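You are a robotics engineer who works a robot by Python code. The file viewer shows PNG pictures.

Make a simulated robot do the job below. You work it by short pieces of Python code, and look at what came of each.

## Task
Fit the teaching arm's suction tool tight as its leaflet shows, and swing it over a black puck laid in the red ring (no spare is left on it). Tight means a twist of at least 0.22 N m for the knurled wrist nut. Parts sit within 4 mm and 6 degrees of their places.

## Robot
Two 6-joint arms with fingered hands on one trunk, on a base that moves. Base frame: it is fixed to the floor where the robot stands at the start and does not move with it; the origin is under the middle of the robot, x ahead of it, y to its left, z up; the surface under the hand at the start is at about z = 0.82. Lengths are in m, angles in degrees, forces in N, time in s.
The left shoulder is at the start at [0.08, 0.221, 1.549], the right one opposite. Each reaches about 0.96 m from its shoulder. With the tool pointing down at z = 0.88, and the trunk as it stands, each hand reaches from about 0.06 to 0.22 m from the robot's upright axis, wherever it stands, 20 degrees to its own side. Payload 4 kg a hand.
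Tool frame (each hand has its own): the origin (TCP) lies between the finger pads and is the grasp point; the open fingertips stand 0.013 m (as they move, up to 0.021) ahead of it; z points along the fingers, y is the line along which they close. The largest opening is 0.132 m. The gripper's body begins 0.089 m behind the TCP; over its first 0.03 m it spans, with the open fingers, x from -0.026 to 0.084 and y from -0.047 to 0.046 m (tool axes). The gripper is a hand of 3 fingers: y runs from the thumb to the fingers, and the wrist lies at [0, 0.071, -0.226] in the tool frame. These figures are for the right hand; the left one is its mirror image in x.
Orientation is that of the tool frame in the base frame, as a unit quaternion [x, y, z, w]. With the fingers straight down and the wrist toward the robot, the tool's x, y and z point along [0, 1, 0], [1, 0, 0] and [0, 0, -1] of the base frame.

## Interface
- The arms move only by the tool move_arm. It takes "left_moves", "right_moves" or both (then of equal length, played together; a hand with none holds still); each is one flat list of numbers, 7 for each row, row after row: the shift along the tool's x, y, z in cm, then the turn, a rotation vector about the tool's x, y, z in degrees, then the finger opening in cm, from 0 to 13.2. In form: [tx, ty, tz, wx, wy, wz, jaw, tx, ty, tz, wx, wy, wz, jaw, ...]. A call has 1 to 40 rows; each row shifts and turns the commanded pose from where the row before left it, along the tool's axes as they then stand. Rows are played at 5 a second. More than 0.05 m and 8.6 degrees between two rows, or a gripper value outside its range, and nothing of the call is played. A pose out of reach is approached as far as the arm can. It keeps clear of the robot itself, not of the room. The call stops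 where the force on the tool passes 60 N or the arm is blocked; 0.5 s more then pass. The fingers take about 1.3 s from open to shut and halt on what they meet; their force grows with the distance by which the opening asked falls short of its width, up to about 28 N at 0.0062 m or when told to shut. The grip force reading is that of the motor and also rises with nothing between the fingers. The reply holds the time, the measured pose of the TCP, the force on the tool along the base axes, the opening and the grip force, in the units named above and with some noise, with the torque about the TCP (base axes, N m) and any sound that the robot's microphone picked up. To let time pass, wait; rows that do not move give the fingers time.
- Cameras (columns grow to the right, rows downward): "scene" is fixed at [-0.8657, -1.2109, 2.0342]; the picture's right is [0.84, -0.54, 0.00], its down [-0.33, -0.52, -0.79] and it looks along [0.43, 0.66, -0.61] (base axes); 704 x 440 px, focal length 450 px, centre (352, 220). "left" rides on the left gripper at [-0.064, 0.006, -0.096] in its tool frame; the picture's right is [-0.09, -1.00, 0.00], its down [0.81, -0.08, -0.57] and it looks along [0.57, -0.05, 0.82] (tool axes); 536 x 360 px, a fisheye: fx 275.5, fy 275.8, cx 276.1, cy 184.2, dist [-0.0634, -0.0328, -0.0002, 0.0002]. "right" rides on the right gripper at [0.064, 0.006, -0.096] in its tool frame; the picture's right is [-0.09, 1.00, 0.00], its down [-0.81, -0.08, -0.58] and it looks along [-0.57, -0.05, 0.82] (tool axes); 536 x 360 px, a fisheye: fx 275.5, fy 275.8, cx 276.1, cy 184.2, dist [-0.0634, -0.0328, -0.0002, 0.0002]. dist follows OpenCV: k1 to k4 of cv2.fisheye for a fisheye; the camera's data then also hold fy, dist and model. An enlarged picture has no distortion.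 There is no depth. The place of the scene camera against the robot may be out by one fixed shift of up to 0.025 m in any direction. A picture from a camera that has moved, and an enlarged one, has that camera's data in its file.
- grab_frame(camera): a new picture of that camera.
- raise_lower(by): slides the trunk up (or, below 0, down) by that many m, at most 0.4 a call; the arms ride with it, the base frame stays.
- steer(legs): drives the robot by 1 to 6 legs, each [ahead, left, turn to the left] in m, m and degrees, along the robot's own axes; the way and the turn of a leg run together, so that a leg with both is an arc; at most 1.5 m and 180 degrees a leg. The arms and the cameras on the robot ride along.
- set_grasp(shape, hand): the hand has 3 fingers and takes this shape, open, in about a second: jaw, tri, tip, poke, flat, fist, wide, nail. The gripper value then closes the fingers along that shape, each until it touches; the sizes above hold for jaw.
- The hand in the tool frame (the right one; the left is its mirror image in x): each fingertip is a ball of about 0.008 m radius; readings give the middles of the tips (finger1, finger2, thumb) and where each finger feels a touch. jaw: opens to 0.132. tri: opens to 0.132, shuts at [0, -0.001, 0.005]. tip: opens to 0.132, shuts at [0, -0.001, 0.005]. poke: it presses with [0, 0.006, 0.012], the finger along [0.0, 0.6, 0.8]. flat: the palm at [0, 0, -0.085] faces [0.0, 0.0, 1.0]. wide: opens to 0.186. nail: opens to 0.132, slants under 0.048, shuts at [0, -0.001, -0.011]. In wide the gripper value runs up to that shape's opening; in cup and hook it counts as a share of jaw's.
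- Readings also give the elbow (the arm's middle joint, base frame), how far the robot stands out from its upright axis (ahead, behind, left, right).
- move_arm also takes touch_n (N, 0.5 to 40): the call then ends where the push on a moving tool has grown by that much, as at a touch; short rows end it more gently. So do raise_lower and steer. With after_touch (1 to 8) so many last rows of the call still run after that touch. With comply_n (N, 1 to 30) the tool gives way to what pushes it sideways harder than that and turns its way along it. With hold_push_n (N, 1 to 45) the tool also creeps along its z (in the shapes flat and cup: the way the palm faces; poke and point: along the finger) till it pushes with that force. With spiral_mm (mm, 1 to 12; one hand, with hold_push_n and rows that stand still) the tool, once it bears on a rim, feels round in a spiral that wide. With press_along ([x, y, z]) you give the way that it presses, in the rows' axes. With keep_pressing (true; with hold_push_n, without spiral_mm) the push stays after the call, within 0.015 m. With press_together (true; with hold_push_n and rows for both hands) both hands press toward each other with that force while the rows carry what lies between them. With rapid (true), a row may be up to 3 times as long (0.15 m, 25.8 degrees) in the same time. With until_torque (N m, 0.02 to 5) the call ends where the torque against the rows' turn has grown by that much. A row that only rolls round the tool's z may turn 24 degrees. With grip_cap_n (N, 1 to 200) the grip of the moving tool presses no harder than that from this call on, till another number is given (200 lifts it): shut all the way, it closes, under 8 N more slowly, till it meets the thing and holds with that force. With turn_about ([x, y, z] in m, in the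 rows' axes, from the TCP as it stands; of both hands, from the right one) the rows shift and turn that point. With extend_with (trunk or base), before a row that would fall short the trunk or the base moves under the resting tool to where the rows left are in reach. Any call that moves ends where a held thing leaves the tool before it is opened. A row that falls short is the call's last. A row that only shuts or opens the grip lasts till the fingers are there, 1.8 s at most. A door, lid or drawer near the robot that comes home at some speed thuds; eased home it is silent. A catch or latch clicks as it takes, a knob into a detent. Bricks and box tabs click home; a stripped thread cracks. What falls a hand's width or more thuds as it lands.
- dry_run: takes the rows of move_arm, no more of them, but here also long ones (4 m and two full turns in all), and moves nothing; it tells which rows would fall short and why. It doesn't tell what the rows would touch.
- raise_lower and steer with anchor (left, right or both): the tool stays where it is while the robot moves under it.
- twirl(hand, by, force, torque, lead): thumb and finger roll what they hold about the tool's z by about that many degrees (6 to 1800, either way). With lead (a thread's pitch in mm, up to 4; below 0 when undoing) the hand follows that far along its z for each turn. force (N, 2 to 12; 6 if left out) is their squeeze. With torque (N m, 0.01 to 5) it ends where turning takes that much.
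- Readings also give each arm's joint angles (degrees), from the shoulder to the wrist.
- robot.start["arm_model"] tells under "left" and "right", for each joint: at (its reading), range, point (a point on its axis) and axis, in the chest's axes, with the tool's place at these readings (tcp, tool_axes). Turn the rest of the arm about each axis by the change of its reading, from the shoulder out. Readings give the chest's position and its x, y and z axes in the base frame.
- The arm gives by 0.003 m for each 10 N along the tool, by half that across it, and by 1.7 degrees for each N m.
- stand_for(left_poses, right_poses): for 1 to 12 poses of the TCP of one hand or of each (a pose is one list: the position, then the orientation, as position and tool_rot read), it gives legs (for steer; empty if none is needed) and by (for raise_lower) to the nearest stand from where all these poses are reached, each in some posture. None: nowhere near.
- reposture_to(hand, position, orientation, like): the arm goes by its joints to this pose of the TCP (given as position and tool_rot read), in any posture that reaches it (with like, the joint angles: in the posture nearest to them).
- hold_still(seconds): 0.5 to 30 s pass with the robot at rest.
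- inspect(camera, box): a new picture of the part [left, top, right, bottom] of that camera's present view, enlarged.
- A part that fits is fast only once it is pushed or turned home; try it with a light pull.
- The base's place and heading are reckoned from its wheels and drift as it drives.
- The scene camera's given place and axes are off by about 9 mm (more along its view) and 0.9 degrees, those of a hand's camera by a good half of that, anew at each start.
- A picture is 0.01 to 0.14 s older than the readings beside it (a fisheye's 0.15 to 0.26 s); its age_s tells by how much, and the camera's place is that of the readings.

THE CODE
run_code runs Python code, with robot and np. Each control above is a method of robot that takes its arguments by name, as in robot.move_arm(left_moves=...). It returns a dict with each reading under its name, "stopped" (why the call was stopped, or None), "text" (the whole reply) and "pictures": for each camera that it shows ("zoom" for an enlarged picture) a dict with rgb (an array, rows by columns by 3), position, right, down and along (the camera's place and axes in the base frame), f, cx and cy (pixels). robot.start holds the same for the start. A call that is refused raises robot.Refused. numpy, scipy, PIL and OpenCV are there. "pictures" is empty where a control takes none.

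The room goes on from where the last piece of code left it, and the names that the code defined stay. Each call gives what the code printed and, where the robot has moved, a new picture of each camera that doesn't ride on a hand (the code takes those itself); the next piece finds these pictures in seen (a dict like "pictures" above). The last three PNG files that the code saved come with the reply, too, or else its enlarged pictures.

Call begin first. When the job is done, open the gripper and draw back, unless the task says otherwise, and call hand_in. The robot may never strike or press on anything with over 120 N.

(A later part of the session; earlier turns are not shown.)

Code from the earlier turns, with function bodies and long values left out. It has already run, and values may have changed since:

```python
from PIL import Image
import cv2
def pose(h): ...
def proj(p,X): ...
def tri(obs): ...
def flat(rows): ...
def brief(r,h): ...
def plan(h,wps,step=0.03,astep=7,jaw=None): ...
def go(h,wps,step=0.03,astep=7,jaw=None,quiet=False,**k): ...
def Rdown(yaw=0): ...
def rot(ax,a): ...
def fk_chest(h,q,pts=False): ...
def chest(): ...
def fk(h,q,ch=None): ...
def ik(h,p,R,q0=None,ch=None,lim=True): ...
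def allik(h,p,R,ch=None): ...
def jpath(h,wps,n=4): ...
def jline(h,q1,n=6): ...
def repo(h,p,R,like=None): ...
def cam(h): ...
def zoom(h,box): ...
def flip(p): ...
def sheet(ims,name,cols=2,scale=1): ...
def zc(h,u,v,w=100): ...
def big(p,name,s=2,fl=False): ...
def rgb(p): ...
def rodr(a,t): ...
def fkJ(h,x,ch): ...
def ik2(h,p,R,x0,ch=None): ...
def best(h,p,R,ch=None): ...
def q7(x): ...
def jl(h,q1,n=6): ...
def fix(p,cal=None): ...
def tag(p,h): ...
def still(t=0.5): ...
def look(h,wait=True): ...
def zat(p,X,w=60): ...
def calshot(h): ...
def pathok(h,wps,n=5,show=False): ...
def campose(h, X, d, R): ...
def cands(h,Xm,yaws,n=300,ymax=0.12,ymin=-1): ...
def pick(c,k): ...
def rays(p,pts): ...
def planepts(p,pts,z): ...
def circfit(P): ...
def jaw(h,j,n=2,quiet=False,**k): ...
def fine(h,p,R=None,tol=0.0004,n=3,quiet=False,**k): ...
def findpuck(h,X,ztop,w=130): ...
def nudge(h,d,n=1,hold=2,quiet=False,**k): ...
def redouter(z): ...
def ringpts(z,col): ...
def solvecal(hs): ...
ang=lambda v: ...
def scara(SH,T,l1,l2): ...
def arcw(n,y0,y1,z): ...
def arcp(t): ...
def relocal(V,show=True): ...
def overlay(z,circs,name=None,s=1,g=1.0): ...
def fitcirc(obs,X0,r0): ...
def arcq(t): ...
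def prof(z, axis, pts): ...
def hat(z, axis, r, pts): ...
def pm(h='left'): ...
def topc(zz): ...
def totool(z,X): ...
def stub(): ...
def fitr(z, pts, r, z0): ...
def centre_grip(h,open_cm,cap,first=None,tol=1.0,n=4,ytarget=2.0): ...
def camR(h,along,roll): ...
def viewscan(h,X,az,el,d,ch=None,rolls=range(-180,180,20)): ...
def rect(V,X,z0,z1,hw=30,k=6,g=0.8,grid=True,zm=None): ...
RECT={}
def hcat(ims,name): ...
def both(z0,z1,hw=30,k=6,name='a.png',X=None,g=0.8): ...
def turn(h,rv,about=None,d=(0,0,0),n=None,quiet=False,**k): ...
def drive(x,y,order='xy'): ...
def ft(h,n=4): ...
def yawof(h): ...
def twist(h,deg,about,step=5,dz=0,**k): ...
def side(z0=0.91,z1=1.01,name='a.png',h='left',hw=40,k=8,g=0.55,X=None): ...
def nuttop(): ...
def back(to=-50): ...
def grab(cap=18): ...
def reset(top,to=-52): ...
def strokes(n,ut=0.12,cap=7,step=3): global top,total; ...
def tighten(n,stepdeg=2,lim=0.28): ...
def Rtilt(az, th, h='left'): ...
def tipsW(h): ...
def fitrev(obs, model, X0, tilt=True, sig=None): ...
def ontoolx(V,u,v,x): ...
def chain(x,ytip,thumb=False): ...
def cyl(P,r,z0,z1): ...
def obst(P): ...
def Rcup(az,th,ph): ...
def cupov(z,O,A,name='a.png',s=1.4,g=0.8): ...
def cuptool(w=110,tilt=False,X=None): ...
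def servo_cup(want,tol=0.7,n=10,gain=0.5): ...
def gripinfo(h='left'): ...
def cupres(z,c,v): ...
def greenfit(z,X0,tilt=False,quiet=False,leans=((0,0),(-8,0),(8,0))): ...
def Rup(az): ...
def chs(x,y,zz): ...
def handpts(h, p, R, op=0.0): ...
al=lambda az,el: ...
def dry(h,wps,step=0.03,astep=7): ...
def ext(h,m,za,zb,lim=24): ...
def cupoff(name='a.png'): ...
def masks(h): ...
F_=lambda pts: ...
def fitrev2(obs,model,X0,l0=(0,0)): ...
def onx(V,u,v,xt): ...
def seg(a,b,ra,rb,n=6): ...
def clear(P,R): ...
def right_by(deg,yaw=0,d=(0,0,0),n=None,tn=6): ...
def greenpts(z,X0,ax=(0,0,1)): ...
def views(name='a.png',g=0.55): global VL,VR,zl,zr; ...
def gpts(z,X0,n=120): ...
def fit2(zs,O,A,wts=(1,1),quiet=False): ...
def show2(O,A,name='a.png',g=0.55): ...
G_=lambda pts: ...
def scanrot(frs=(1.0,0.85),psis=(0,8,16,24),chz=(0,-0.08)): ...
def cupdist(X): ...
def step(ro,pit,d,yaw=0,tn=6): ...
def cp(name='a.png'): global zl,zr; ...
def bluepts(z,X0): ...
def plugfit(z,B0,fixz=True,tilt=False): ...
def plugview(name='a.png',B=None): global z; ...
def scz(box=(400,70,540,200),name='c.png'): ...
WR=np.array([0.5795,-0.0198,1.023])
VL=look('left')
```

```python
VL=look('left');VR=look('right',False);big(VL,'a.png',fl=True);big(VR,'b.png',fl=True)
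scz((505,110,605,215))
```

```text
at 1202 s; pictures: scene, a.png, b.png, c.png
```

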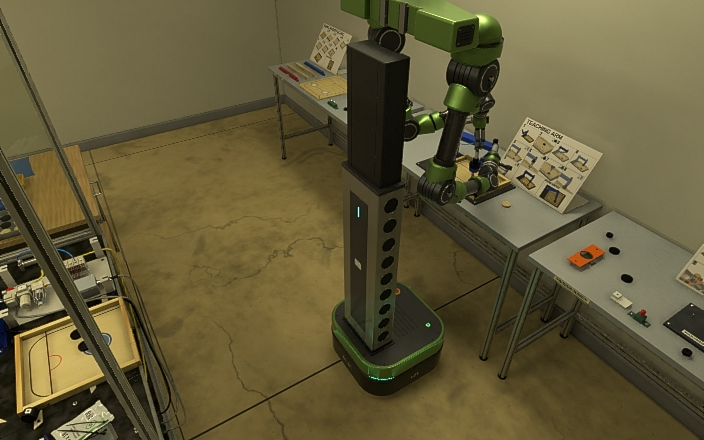

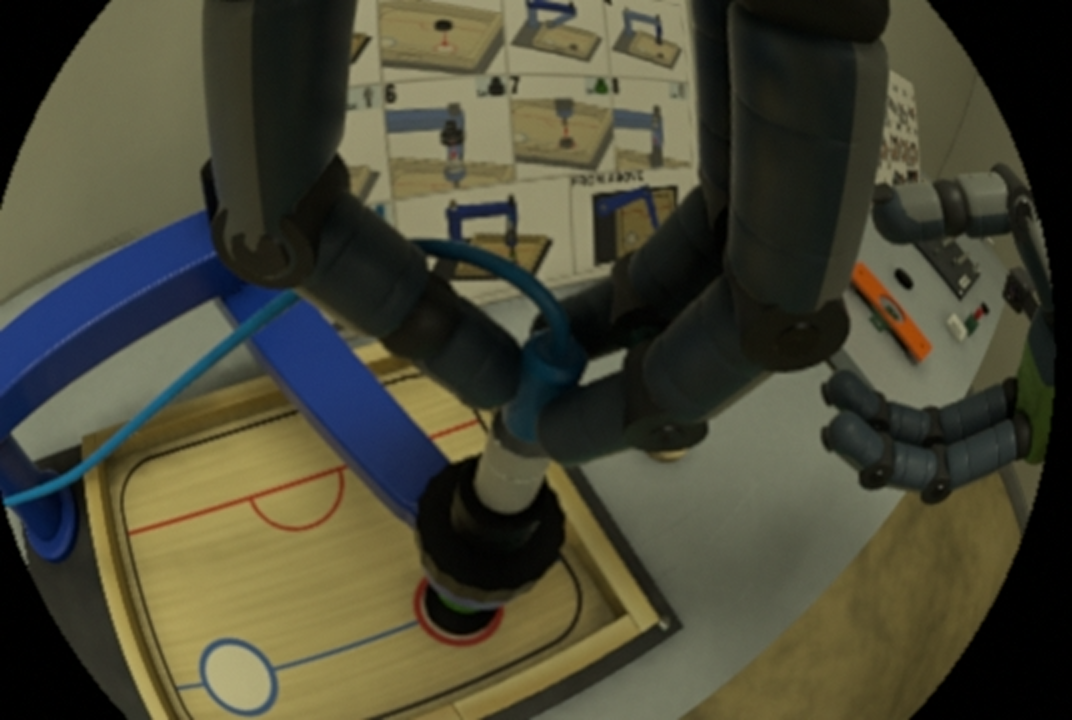

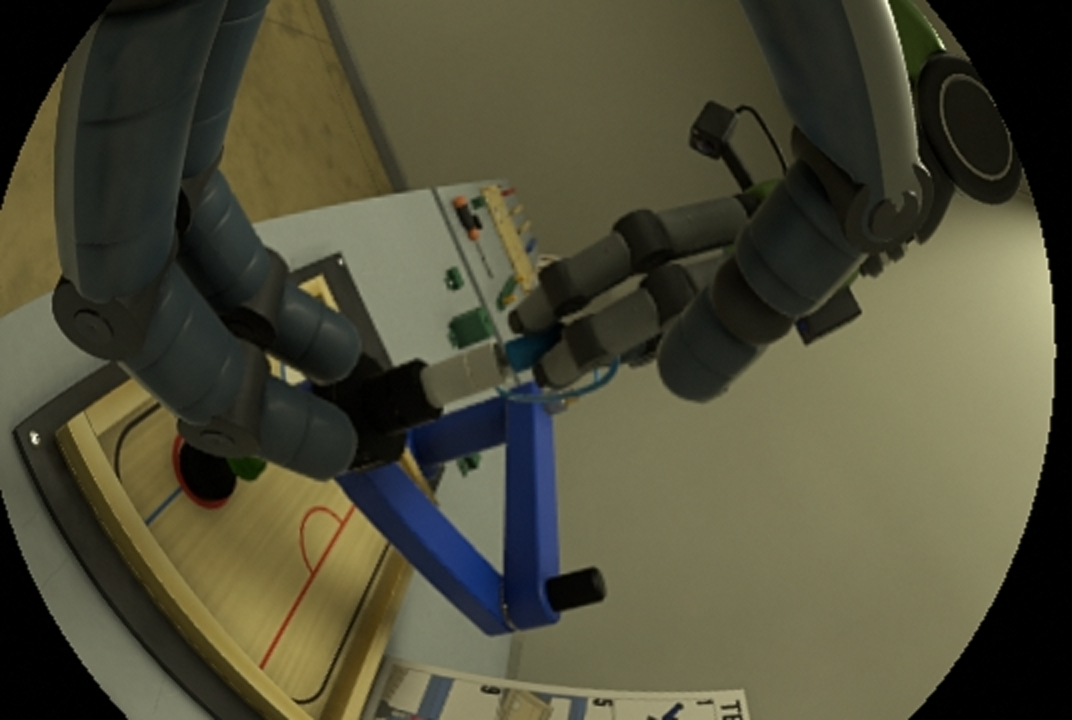

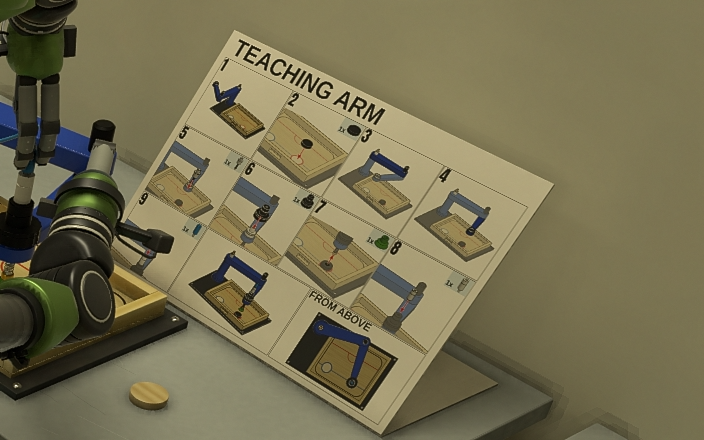

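```python
u,v=(1072-511)/2,(720-232)/2
zz=zoom('left',[u-22,v-22,u+22,v+22]);m=rgb(zz)[::-1,::-1];m=np.clip((m/255.)**.6*255,0,255).astype(np.uint8)
Image.fromarray(cv2.resize(m,None,fx=1.6,fy=1.6,interpolation=cv2.INTER_CUBIC)).save('a.png')
zz=zat(VR,np.r_[WR[:2],1.026],40);m=rgb(zz)[::-1,::-1];Image.fromarray(cv2.resize(np.ascontiguousarray(m),None,fx=1.4,fy=1.4,interpolation=cv2.INTER_CUBIC)).save('b.png')
```

```text
at 1202 s; pictures: a.png, b.png
```

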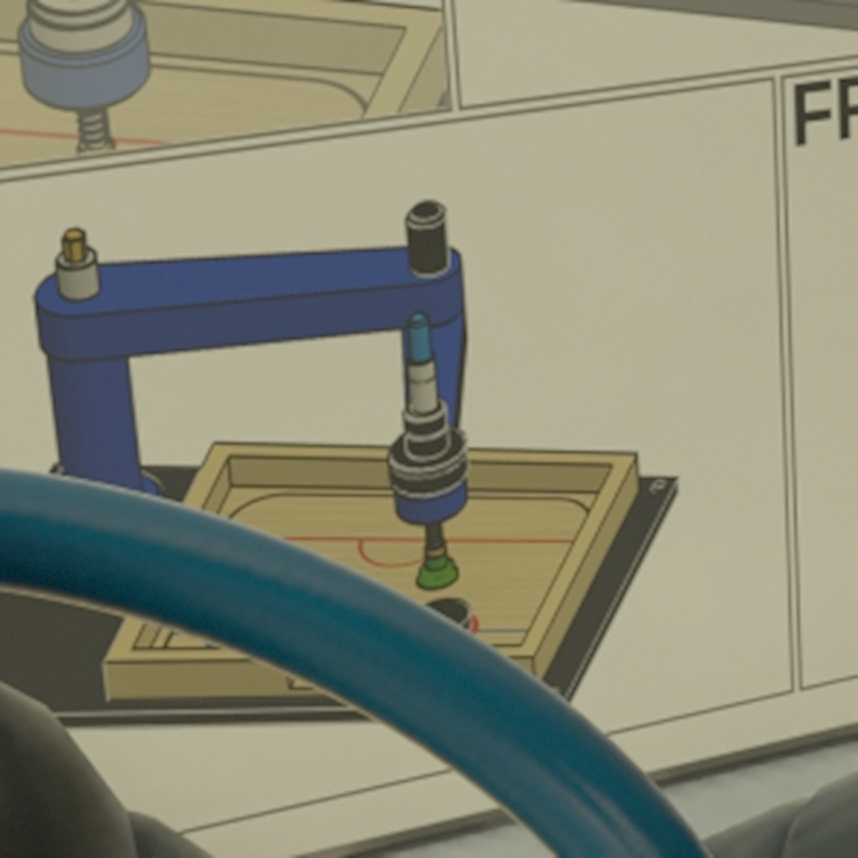

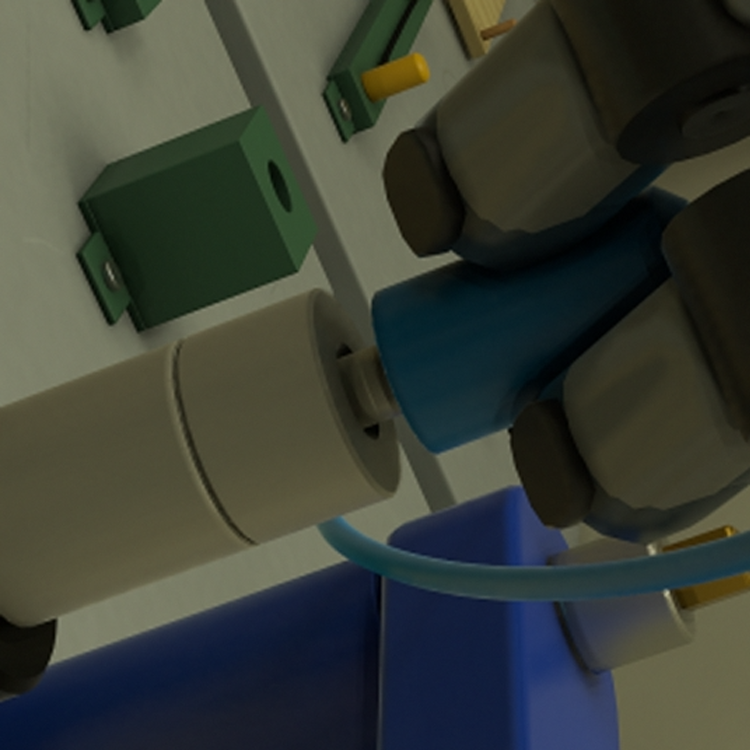

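```python
for i in range(5):
    r=nudge('left',(0,0,1.0),n=2,quiet=True);r=still();f=r['left_mean force'];print(np.array(r['left_position'])*1000,f,r['left_grip_force'])
    if f[2]<-2.5: break
both(1.01,1.08,hw=22,k=11,g=0.65)
```

```text
[ 582.2  -16.4 1048.5] [1.07, 0.03, 3.55] 10.3
[ 582.4  -16.2 1048.6] [0.5, -0.69, 2.14] 9.8
[ 582.1  -16.6 1049.1] [0.55, 0.63, -0.05] 7.2
[ 581.5  -15.5 1047.9] [1.78, 0.05, -0.4] 6.9
[ 581.5  -15.8 1048.2] [0.91, 0.87, -2.81] 9.7
s right [ 0.95 -0.32  0.  ] s left [-0.74 -0.67  0.  ] P [ 0.5815 -0.0158  1.0482]
at 1210 s; pictures: scene, a.png
```

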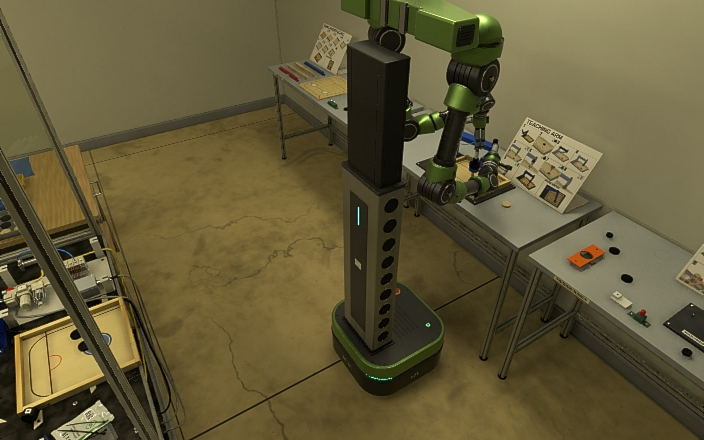

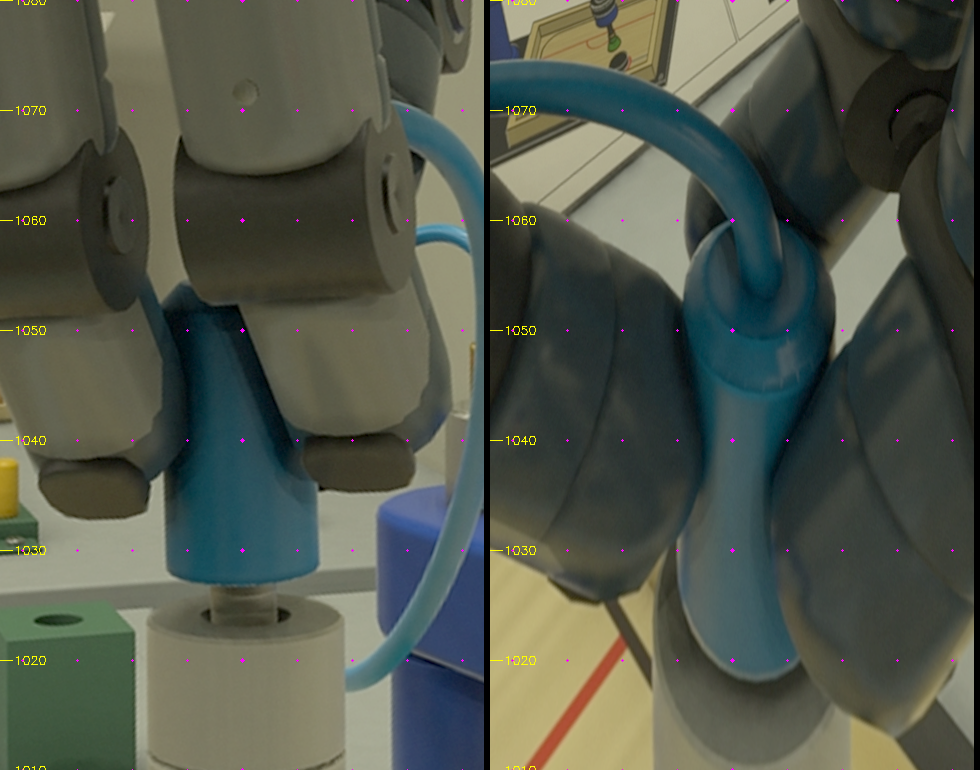

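```python
def gap():
    VR=look('right',False);rect(VR,WR,1.015,1.045,15,14,0.8);m=cv2.GaussianBlur(RECT['right']['raw'].astype(float),(0,0),1)
    col=m[:,210-10:210+25].mean(1);b=col[:,2]>1.5*col[:,0];return round(1045-np.where(b)[0].max()/14,2)
print(gap())
for i in range(9):
    r=nudge('left',(0,0,-1.0),n=2,quiet=True);snd=[l for l in r['text'].split('\n') if 'sound' in l.lower()];r=still();f=r['left_mean force'];print(np.array(r['left_position'])*1000,f,r['left_grip_force'],'plug bottom',gap(),snd)
    if f[2]>16.5: break
both(1.01,1.08,hw=22,k=11,g=0.65);gripinfo()
```

```text
1026.86
[ 581.9  -15.5 1048.3] [0.32, 0.55, -1.32] 7.3 plug bottom 1027.0 []
[ 582.2  -15.2 1048. ] [0.28, 0.1, 1.22] 7.2 plug bottom 1027.29 []
[ 582.   -15.4 1047.8] [0.46, 1.15, 1.32] 6.7 plug bottom 1027.21 []
[ 581.9  -15.9 1049.3] [0.16, 0.97, 4.97] 9.9 plug bottom 1027.14 []
[ 582.3  -15.5 1048.8] [-0.59, 0.99, 8.16] 9.9 plug bottom 1027.21 []
[ 582.7  -14.9 1047.5] [-0.46, 1.26, 8.94] 9.6 plug bottom 1027.07 []
[ 582.7  -15.1 1047.5] [-0.18, 1.45, 8.93] 9.8 plug bottom 1027.07 []
[ 583.1  -14.8 1047.2] [-0.24, 0.57, 9.89] 9.7 plug bottom 1026.71 []
[ 583.   -15.1 1046.9] [-0.15, 1.5, 10.84] 9.8 plug bottom 1026.5 []
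s right [ 0.95 -0.32  0.  ] s left [-0.76 -0.65  0.  ] P [ 0.5831 -0.0151  1.0469]
[[-0.0122, 0.0121, 0.0057], [0.0121, 0.0084, 0.0043], [0.0002, -0.0067, 0.0026]] [[-0.0065, 0.0087, 0.0058], [0.0057, 0.0079, 0.0026], [-0.0014, -0.0009, 0.0044]] g 10.3 F [0.03, 1.29, 10.81]
at 1224 s; pictures: scene, a.png
```

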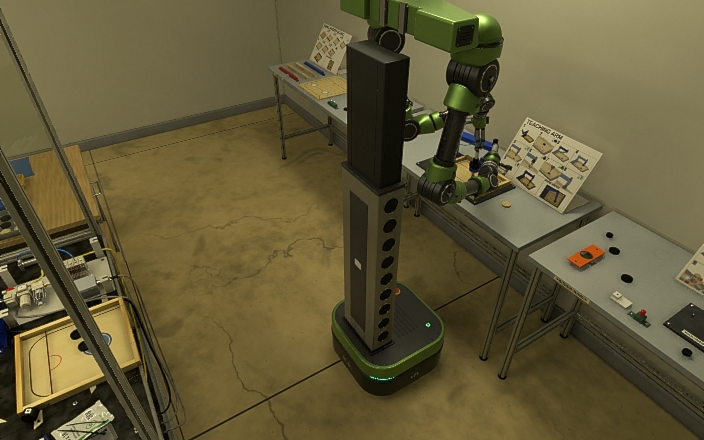

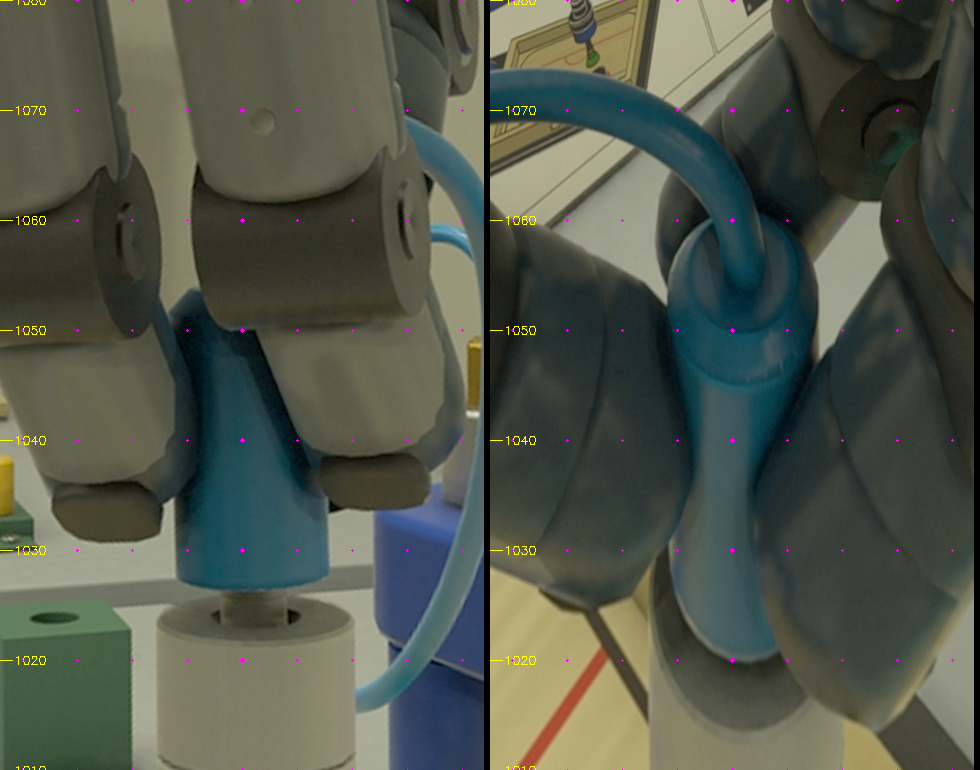

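```python
for i in range(10):
    r=nudge('left',(0,0,-1.0),n=2,quiet=True);snd=[l for l in r['text'].split('\n') if 'sound' in l.lower()];r=still();f=r['left_mean force'];g_=gap();print(np.array(r['left_position'])*1000,f,r['left_grip_force'],'plug bottom',g_,snd,r['left_fingertips'][2])
    snd=[l for l in r['text'].split('\n') if 'sound' in l.lower()]
    if snd: print(snd)
    if f[2]>20 or g_<1023.3: break
both(1.01,1.08,hw=22,k=11,g=0.65);gripinfo()
```

```text
[ 582.8  -15.8 1044.4] [0.73, 1.03, 7.76] 10.4 plug bottom 1022.57 [] [0.0002, -0.0067, 0.0026]
s right [ 0.95 -0.32  0.  ] s left [-0.77 -0.64  0.  ] P [ 0.5828 -0.0158  1.0444]
[[-0.0122, 0.0121, 0.0057], [0.0121, 0.0084, 0.0043], [0.0002, -0.0067, 0.0026]] [[-0.0067, 0.009, 0.0062], [0.0063, 0.0084, 0.0034], [-0.0011, -0.0015, 0.0036]] g 10.1 F [0.79, 1.1, 7.61]
at 1226 s; pictures: scene, a.png
```

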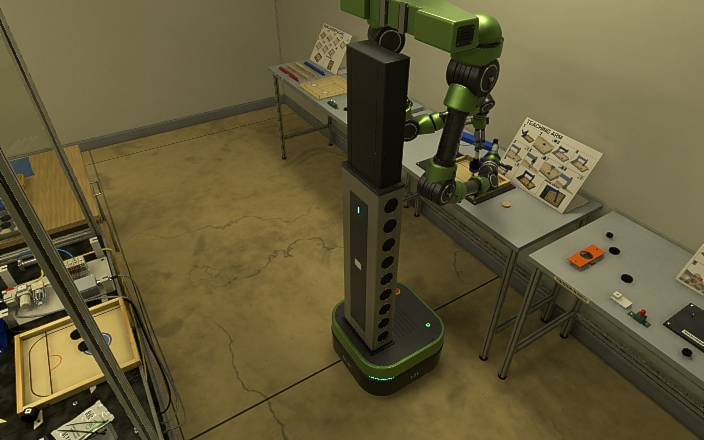

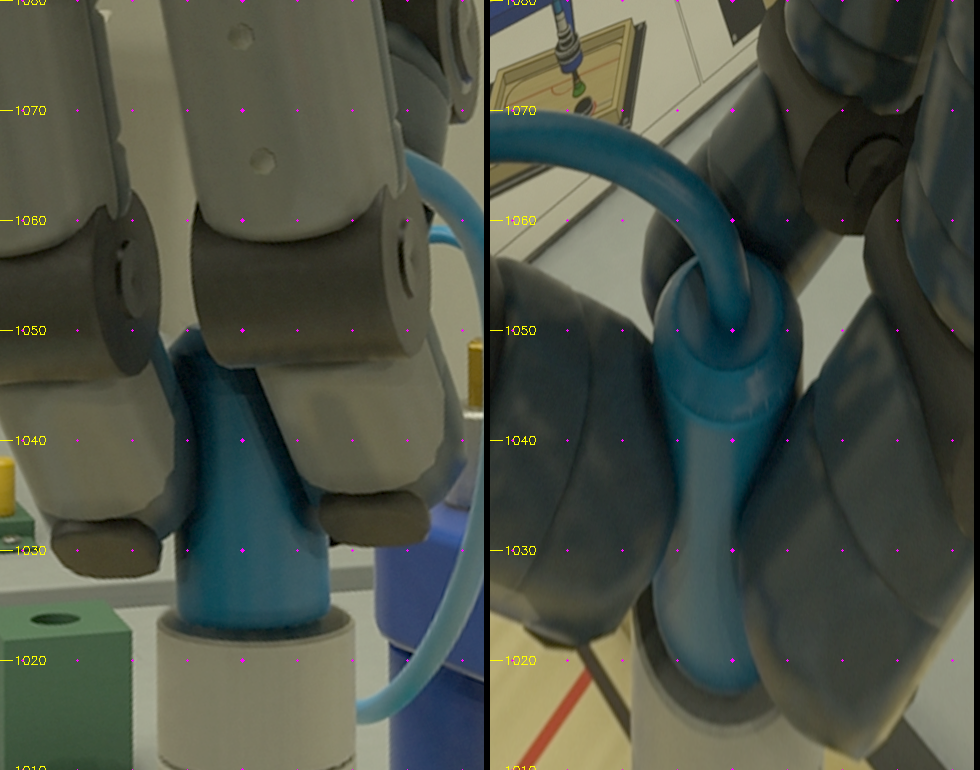

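```python
for i in range(6):
    r=nudge('left',(0,0,-1.0),n=2,quiet=True);r=still();f=r['left_mean force'];print(np.array(r['left_position'])*1000,f,r['left_grip_force'],'plug bottom',gap())
    if f[2]>14.5: break
for i in range(12):
    r=nudge('left',(0,0,1.5 if f[2]>5 else 0.8),n=2,quiet=True);r=still();f=r['left_mean force'];print(np.array(r['left_position'])*1000,f,r['left_grip_force'],'plug bottom',gap())
    if f[2]<-2.0: break
both(0.975,1.06,hw=22,k=9,g=0.65);gripinfo()
```

```text
[ 583.5  -15.8 1042.9] [0.34, 1.35, 10.4] 10.4 plug bottom 1022.43
[ 583.6  -15.8 1042.8] [-0.14, 0.44, 11.12] 10.2 plug bottom 1022.36
[ 583.5  -15.6 1042.6] [1.21, 0.87, 12.46] 9.7 plug bottom 1022.36
[ 584.7  -15.2 1043.2] [-0.74, 1.58, 12.86] 10.2 plug bottom 1022.0
[ 584.8  -15.4 1042.9] [-0.12, 1.83, 15.13] 10.2 plug bottom 1021.93
[ 584.9  -15.5 1042.9] [0.16, 1.64, 14.46] 9.9 plug bottom 1021.93
[ 584.8  -15.1 1043.1] [0.3, -0.27, 10.87] 10.0 plug bottom 1022.0
[ 584.8  -15.  1043.4] [-0.2, -0.19, 7.38] 10.2 plug bottom 1022.0
[ 584.3  -15.  1043.7] [1.35, -0.42, 4.8] 10.0 plug bottom 1023.14
[ 583.1  -17.  1043.7] [1.14, 0.48, 4.3] 9.8 plug bottom 1023.14
[ 583.3  -16.7 1043.8] [0.62, 0.13, 2.71] 10.7 plug bottom 1023.21
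[ 583.2  -16.7 1043.8] [0.36, -0.03, 2.58] 10.3 plug bottom 1023.21
[ 582.9  -15.9 1043.6] [-0.74, -0.07, -0.25] 6.8 plug bottom 1023.14
[ 582.6  -16.4 1044. ] [0.05, 0.67, -2.84] 9.8 plug bottom 1023.14
s right [ 0.95 -0.32  0.  ] s left [-0.76 -0.65  0.  ] P [ 0.5826 -0.0164  1.044 ]
[[-0.0114, 0.0124, 0.0061], [0.0117, 0.0072, 0.0053], [0.0002, -0.0067, 0.0026]] [[-0.0071, 0.0085, 0.0056], [0.0058, 0.0077, 0.0028], [-0.0006, -0.0013, 0.0043]] g 9.8 F [0.24, 0.14, -3.04]
at 1247 s; pictures: scene, a.png
```

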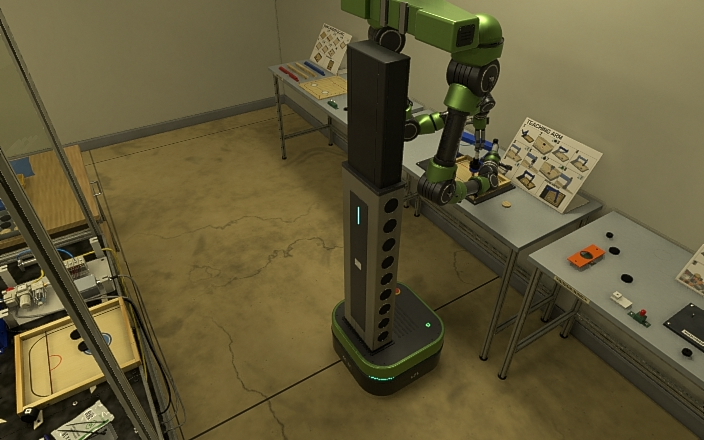

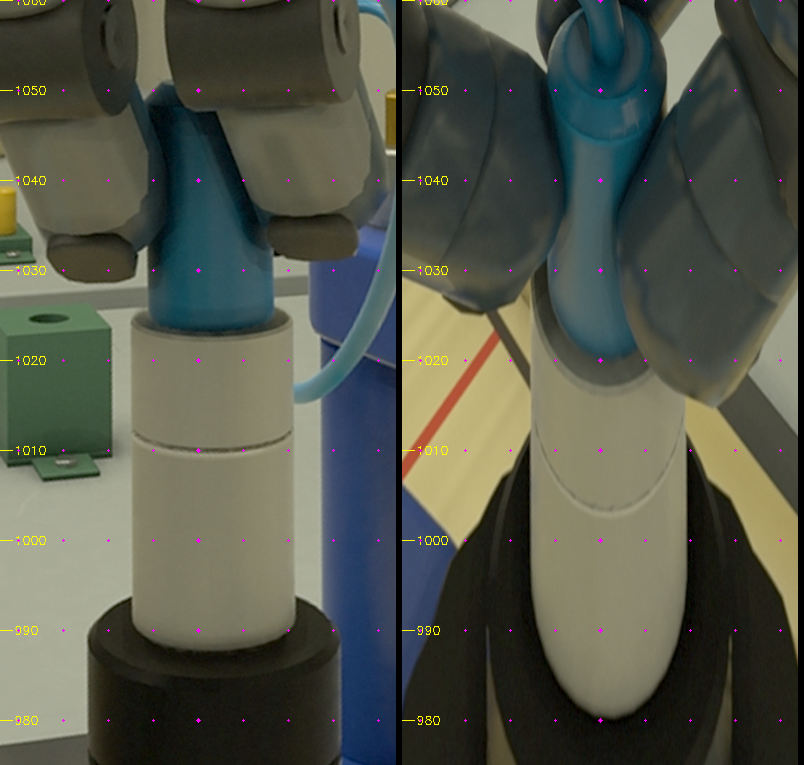

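```python
nudge('left',(0,0,-2.0),n=3);gripinfo()
jaw('left',3.6,grip_cap_n=200)
P,R=pose('left');b=-R[:,0].copy();b[2]=0;b/=np.linalg.norm(b);print(b)
wps=[(P+b*0.05+[0,0,0.004],None),(P+b*0.08+[0,0,0.03],None)];print(pathok('left',wps,show=True))
go('left',wps,step=0.008,touch_n=3)
both(0.975,1.075,hw=30,k=8,g=0.65);big(look('left'),'b.png',fl=True)
```

```text
left nudge (0, 0, -2.0) -> [ 582.   -16.7 1043.9] F [1.95, -0.06, 1.28] T [0.01, 0.02, 0.02] op 0.0024 
[[-0.0114, 0.0124, 0.0061], [0.0119, 0.0067, 0.0047], [-0.0001, -0.0077, 0.003]] [[-0.0067, 0.0086, 0.0063], [0.0063, 0.0068, 0.0027], [-0.0009, -0.0012, 0.0032]] g 9.8 F [1.47, -0.3, 1.48]
left jaw 3.6 op 0.0366 g 0.1 tips [[-0.0125, 0.0259, 0.005], [0.0118, 0.0259, 0.005], [-0.0001, -0.0271, 0.0042]] F [0.3, -0.3, 0.1] None
[-0.8055  0.5926  0.    ]
[0.543 0.015 1.047] [ -19.    3.  109.  -28.  -98. -111.] 16.9 16.9 wrist [0.51 0.   1.28] elb [0.2  0.12 1.19]
[0.518 0.032 1.073] [ -18.    0.  117.  -28. -102. -114.] 13.0 13.0 wrist [0.48 0.02 1.31] elb [0.18 0.13 1.18]
12.959894926628536
left t 1254.0 p [0.5182 0.0321 1.0746] y [-0.594 -0.785  0.176] z [-0.035 -0.194 -0.98 ] F [0.8, 0.1, 0.1] T [0.0, -0.01, 0.04] op 0.0366 g 0.1 J [-18.4, -0.7, 0.0, 118.5, -28.0, -102.6, -114.2] STOP None
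s right [ 0.95 -0.32  0.  ] s left [-0.67 -0.74  0.  ] P [0.5182 0.0322 1.0748]
at 1255 s; pictures: scene, a.png, b.png
```

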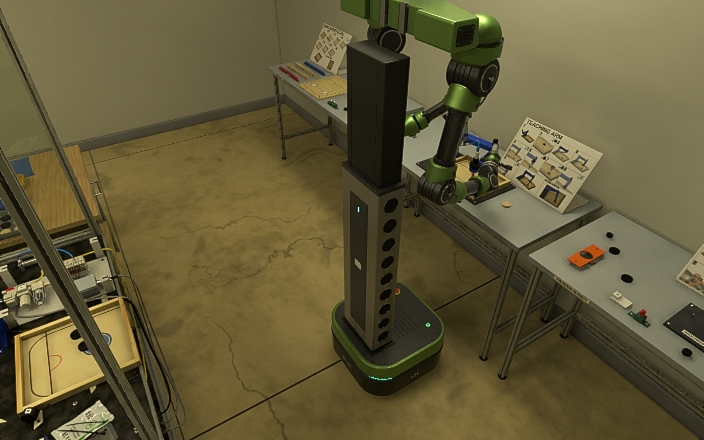

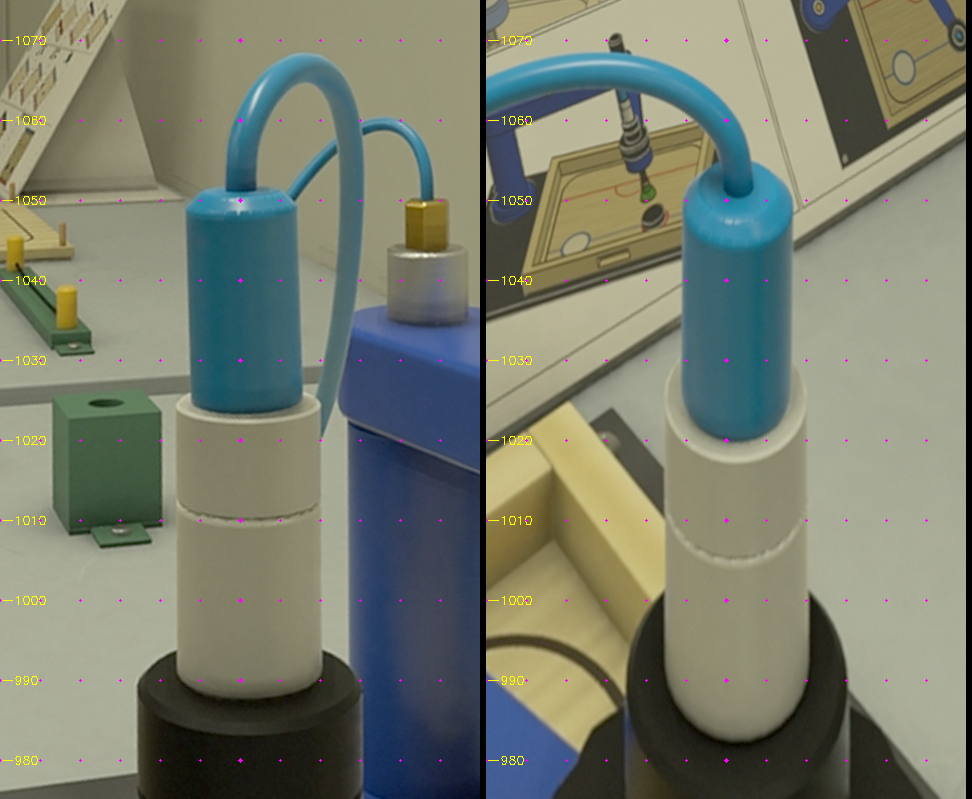

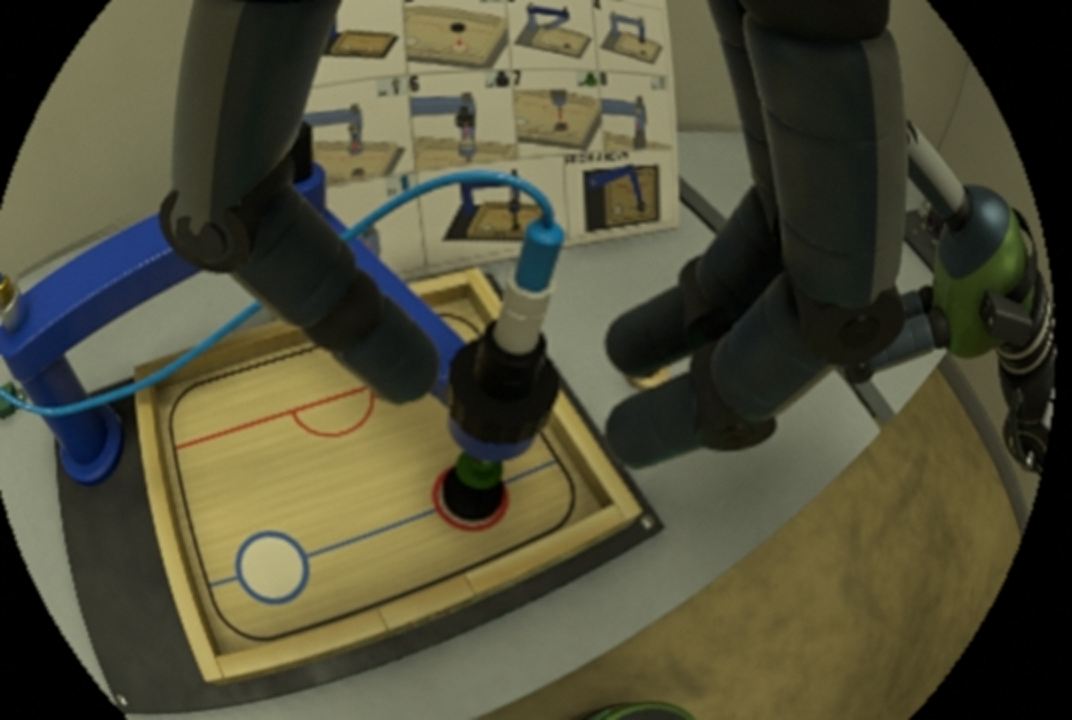

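```python
wps=[((0.46,0.10,1.08),Rtilt(-35,15))];print(pathok('left',wps,show=True));go('left',wps)
ims=[]
for zc,el in [(1.024,0),(0.991,0)]:
    R_=camR('right',al(80,el),130);p_=campose('right',np.r_[WR[:2],zc],0.20,R_);print(p_.round(3),handpts('right',p_,R_)[:,2].min().round(3),m_:=pathok('right',[(p_,R_)],show=True))
    if m_>5:
        go('right',[(p_,R_)],step=0.02);VR=look('right');print(VR['position']);ims.append(rect(VR,WR,zc-0.014,zc+0.014,16,18,0.7))
hcat(ims,'a.png')
```

```text
[0.46 0.1  1.08] [ -15.  -20.  134.  -33.  -87. -109.] 13.0 13.0 wrist [0.37 0.08 1.3 ] elb [0.06 0.17 1.19]
12.953933633922361
left t 1256.2 p [0.458  0.1018 1.0773] y [-0.577 -0.817  0.004] z [ 0.208 -0.151 -0.966] F [0.5, 0.1, 0.6] T [-0.01, 0.0, 0.0] op 0.0366 g 0.0 J [-15.1, -21.0, 0.0, 134.7, -33.3, -86.8, -108.8] STOP None
[ 0.567 -0.103  1.023] [ -9. -13.  86. 139. -40.  69.] 25.3 23.1 wrist [ 0.4  -0.26  1.05] elb [ 0.08 -0.3   1.18]
[ 0.567 -0.103  1.023] 0.972 23.12275097014549
right t 1257.5 p [ 0.5664 -0.1025  1.0227] y [-0.584  0.051 -0.81 ] z [ 0.578  0.727 -0.37 ] F [-0.1, 0.0, -0.5] T [0.01, 0.02, -0.02] op 0.0618 g 0.0 J [-9.5, -14.2, 0.0, 87.6, 138.9, -39.5, 68.4] STOP None
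[ 0.5478 -0.2059  1.0283]
[ 0.567 -0.103  0.99 ] [ -9. -11.  78. 143. -45.  63.] 21.1 21.1 wrist [ 0.4  -0.26  1.02] elb [ 0.1  -0.3   1.18]
[ 0.567 -0.103  0.99 ] 0.939 21.144078634303582
right t 1259.0 p [ 0.5681 -0.1027  0.9914] y [-0.581  0.056 -0.812] z [ 0.578  0.731 -0.363] F [0.6, 0.3, 0.4] T [0.0, 0.02, -0.01] op 0.0618 g 0.0 J [-9.5, -11.7, 0.0, 79.4, 143.4, -44.2, 62.8] STOP None
[ 0.5489 -0.2055  0.9965]
at 1260 s; pictures: scene, a.png
```

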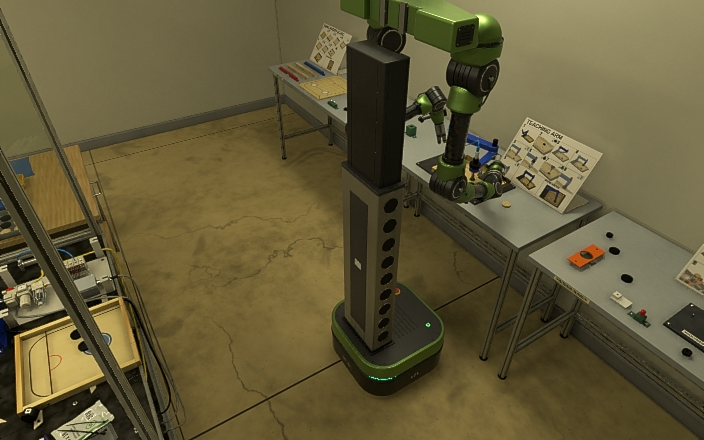

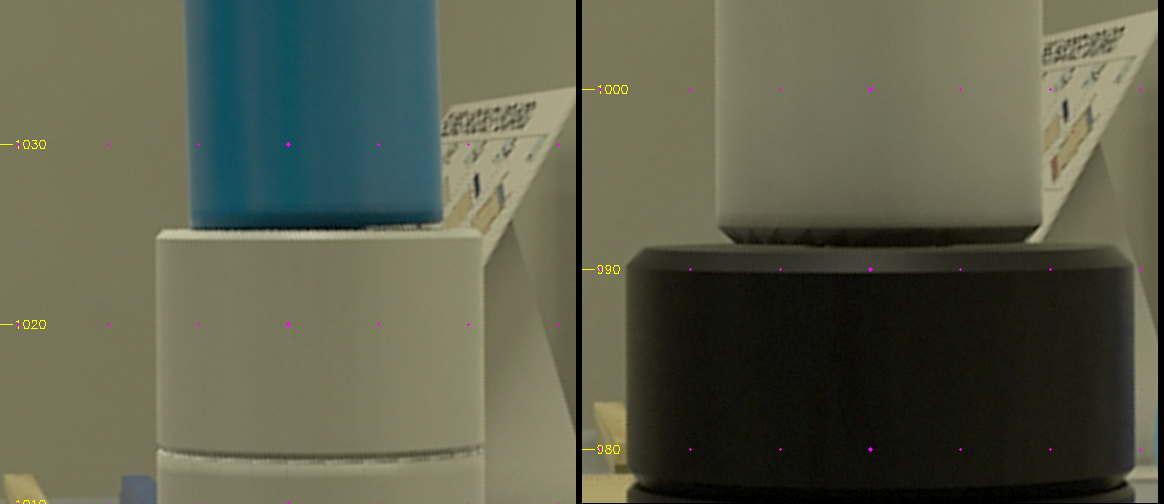

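```python
R_=camR('right',al(90,18),130);p_=campose('right',np.r_[WR[:2],0.872],0.23,R_);print(p_.round(3),handpts('right',p_,R_)[:,2].min().round(3),pathok('right',[(p_+[0,0,0.05],R_),(p_,R_)],show=True))
go('right',[(p_+[0,0,0.05],R_),(p_,R_)],step=0.02)
wps=[((0.48,0.0,1.0),Rtilt(-10,40)),((0.49,-0.01,0.925),Rtilt(-5,47))];print(pathok('left',wps,show=True))
go('left',wps,jaw=7.0)
both(0.825,0.975,hw=35,k=7,g=0.7)
```

```text
[ 0.581 -0.129  0.956] [ -1.  -6.  78. 109. -49.  79.] 52.8 28.5 wrist [ 0.44 -0.3   1.04] elb [ 0.13 -0.3   1.18]
[ 0.581 -0.129  0.906] [ -1.  -2.  64. 116. -52.  67.] 38.6 28.5 wrist [ 0.44 -0.3   0.99] elb [ 0.16 -0.3   1.18]
[ 0.581 -0.129  0.906] 0.882 28.483351719139478
right t 1261.3 p [ 0.5806 -0.1283  0.9045] y [-0.583 -0.297 -0.756] z [ 0.439  0.668 -0.601] F [0.0, 0.4, 0.0] T [-0.02, 0.02, -0.01] op 0.0618 g 0.1 J [-1.6, -2.6, 0.0, 64.9, 116.1, -52.3, 67.7] STOP None
[0.48 0.   1.  ] [-45. -19. 112. -54. -91. -40.] 23.6 15.9 wrist [ 0.32 -0.04  1.17] elb [0.09 0.21 1.19]
[ 0.49  -0.01   0.925] [-49. -14.  92. -58. -88. -18.] 27.1 15.9 wrist [ 0.32 -0.07  1.08] elb [0.11 0.19 1.19]
15.870158257686512
left t 1263.7 p [ 0.4923 -0.0108  0.9275] y [-0.091 -0.996 -0.002] z [ 0.731 -0.065 -0.679] F [-0.2, 1.3, -0.5] T [0.03, 0.02, 0.02] op 0.069 g 0.0 J [-49.3, -14.5, 0.0, 93.6, -58.4, -88.7, -18.6] STOP None
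s right [1.   0.01 0.  ] s left [-0.06 -1.    0.  ] P [ 0.4924 -0.0107  0.9273]
at 1264 s; pictures: scene, a.png
```

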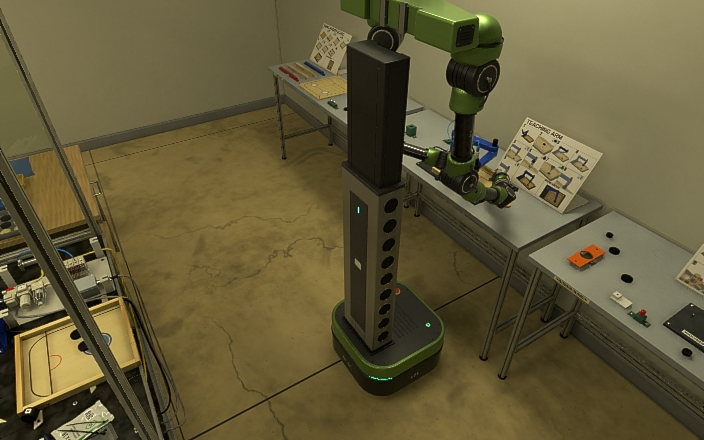

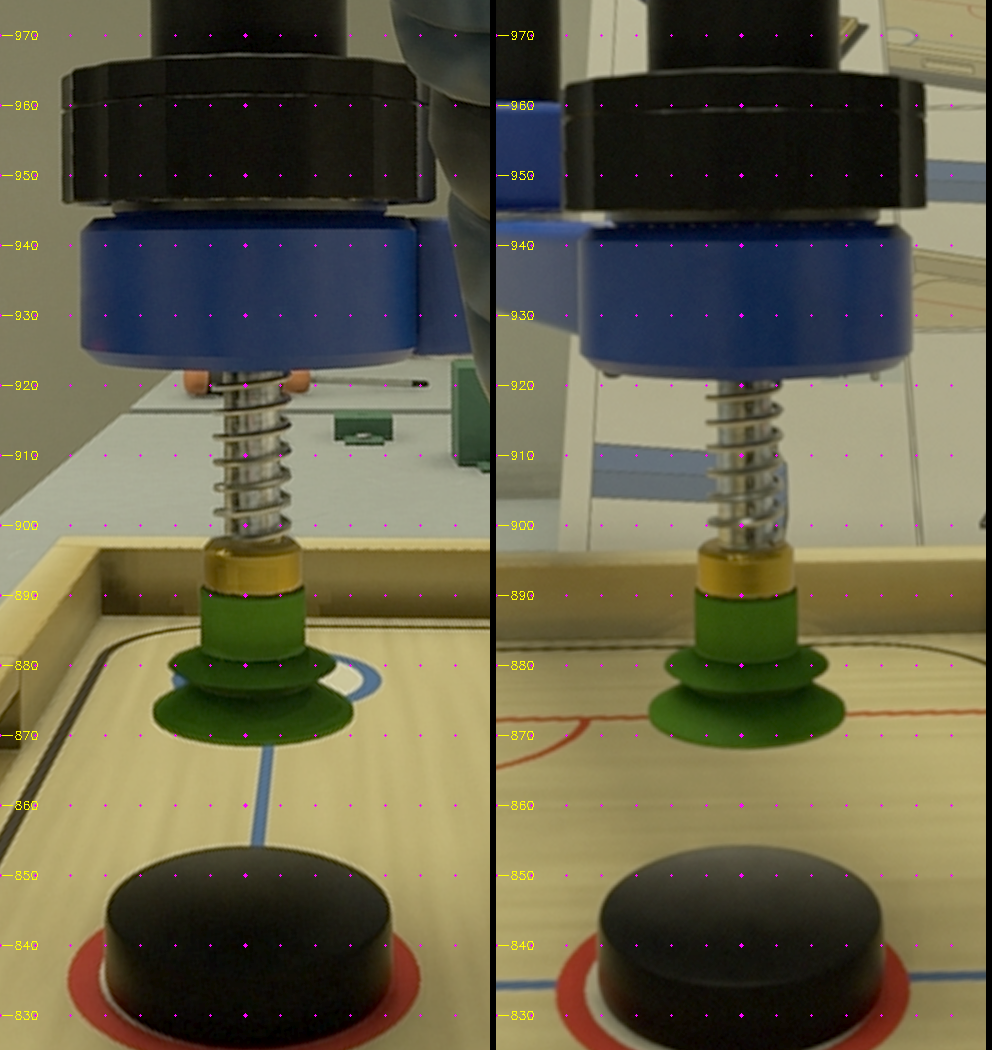

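```python
wps=[((0.475,-0.012,0.91),None),((0.475,-0.012,0.875),None)];print(pathok('left',wps,show=True))
go('left',wps,step=0.01,touch_n=3)
VL=look('left');print(VL['position']);Image.fromarray(rect(VL,WR,0.868,0.905,20,20,0.7)).save('a.png')
```

```text
[ 0.475 -0.012  0.91 ] [-52. -15.  90. -58. -89. -15.] 26.4 26.4 wrist [ 0.3  -0.07  1.06] elb [0.11 0.19 1.19]
[ 0.475 -0.012  0.875] [-52. -12.  82. -58. -85.  -9.] 29.6 26.4 wrist [ 0.3  -0.07  1.03] elb [0.12 0.18 1.18]
26.405770907267964
left t 1267.5 p [ 0.4745 -0.011   0.8759] y [-0.09  -0.996 -0.002] z [ 0.731 -0.065 -0.68 ] F [0.4, 0.4, -0.4] T [0.01, 0.0, -0.01] op 0.069 g 0.1 J [-52.3, -12.9, 0.0, 82.6, -58.0, -86.2, -9.3] STOP None
[ 0.3621 -0.0076  0.8922]
at 1268 s; pictures: scene, a.png
```

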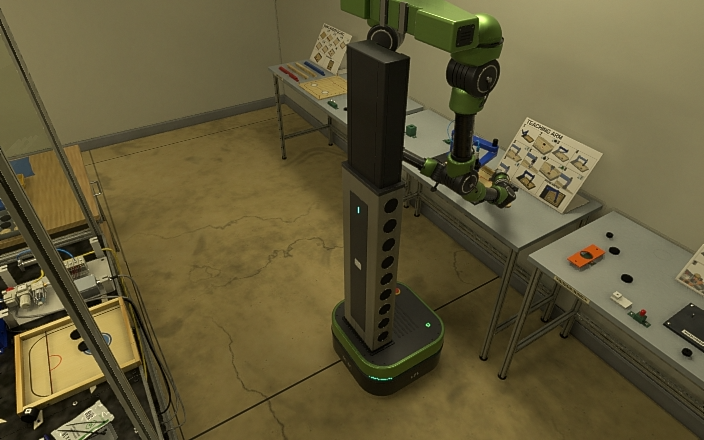

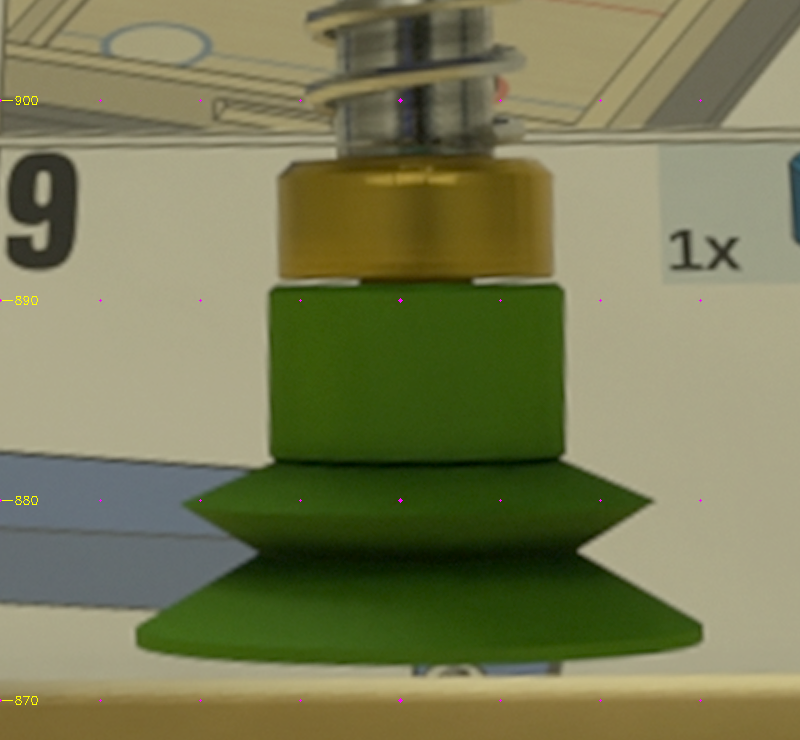

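```python
go('left',[((0.47,-0.01,0.93),None)],step=0.015)
VR=look('right');m0=rect(VR,WR,0.825,0.91,35,8,0.7);still(10);VR=look('right');m1=rect(VR,WR,0.825,0.91,35,8,0.7);hcat([m0,m1],'a.png')
P,R=pose('right')
wps=[(P+[-0.01,-0.04,0.07],None),((0.45,-0.32,1.10),camR('right',al(75,30),135))];print(pathok('right',wps,show=True));dry('right',wps)
go('right',wps,jaw=9)
wps=[((0.44,0.03,1.0),Rtilt(-15,42)),((0.42,0.14,1.08),Rtilt(-35,35))];print(pathok('left',wps,show=True));dry('left',wps)
go('left',wps,jaw=9)
big(look('right'),'b.png',fl=True);big(look('left'),'c.png',fl=True)
```

```text
left t 1269.3 p [ 0.4719 -0.0124  0.931 ] y [-0.09  -0.996 -0.002] z [ 0.729 -0.065 -0.681] F [0.1, -0.5, 0.1] T [0.0, 0.02, 0.0] op 0.069 g 0.1 J [-52.8, -16.2, 0.0, 95.2, -57.6, -91.6, -16.9] STOP None
[ 0.57  -0.168  0.974] [  6.  -9.  83. 103. -55.  86.] 57.5 42.9 wrist [ 0.43 -0.34  1.06] elb [ 0.11 -0.29  1.18]
[ 0.45 -0.32  1.1 ] [ 38. -29. 128.  76. -70. 113.] 19.3 19.3 wrist [ 0.28 -0.42  1.23] elb [ 0.02 -0.2   1.21]
19.32334648803493
11 right hand would fall short: row 9, 10, 11 (row 9: the arm would meet the robot's body; short by 0.009 m and 1.0 degrees; the last pose is in reach with the trunk moved by -0.55 m; with extend_with the robot looks for a place from which the rows are in reach)
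right fingertips at the last pose, as now bent (base frame): [[0.43, -0.34, 1.07], [0.419, -0.319, 1.074], [0.482, -0.311, 1.122]]
right t 1282.8 p [ 0.4837 -0.2842  1.0663] y [-0.704 -0.261 -0.661] z [ 0.506  0.468 -0.724] F [-0.3, -0.1, -0.1] T [-0.02, 0.03, 0.03] op 0.0891 g 0.1 J [28.9, -25.6, 0.0, 118.9, 80.1, -63.9, 108.8] STOP None
[0.44 0.03 1.  ] [-46. -29. 118. -55. -85. -38.] 29.2 25.0 wrist [0.28 0.   1.17] elb [0.05 0.25 1.21]
[0.42 0.14 1.08] [   8.  -41.  140.  -15.  -50. -113.] 7.5 7.5 wrist [0.27 0.16 1.26] elb [-0.07  0.12  1.25]
7.481225687656718
8 every row is in reach
left fingertips at the last pose, as now bent (base frame): [[0.388, 0.108, 1.067], [0.404, 0.097, 1.081], [0.445, 0.174, 1.075]]
left t 1285.0 p [0.4207 0.1383 1.0782] y [-0.57  -0.822 -0.002] z [ 0.473 -0.326 -0.818] F [1.4, 0.9, 0.2] T [-0.02, 0.02, 0.02] op 0.0888 g 0.0 J [6.9, -41.7, 0.0, 139.9, -16.6, -49.3, -111.2] STOP None
at 1286 s; pictures: scene, a.png, b.png, c.png
```

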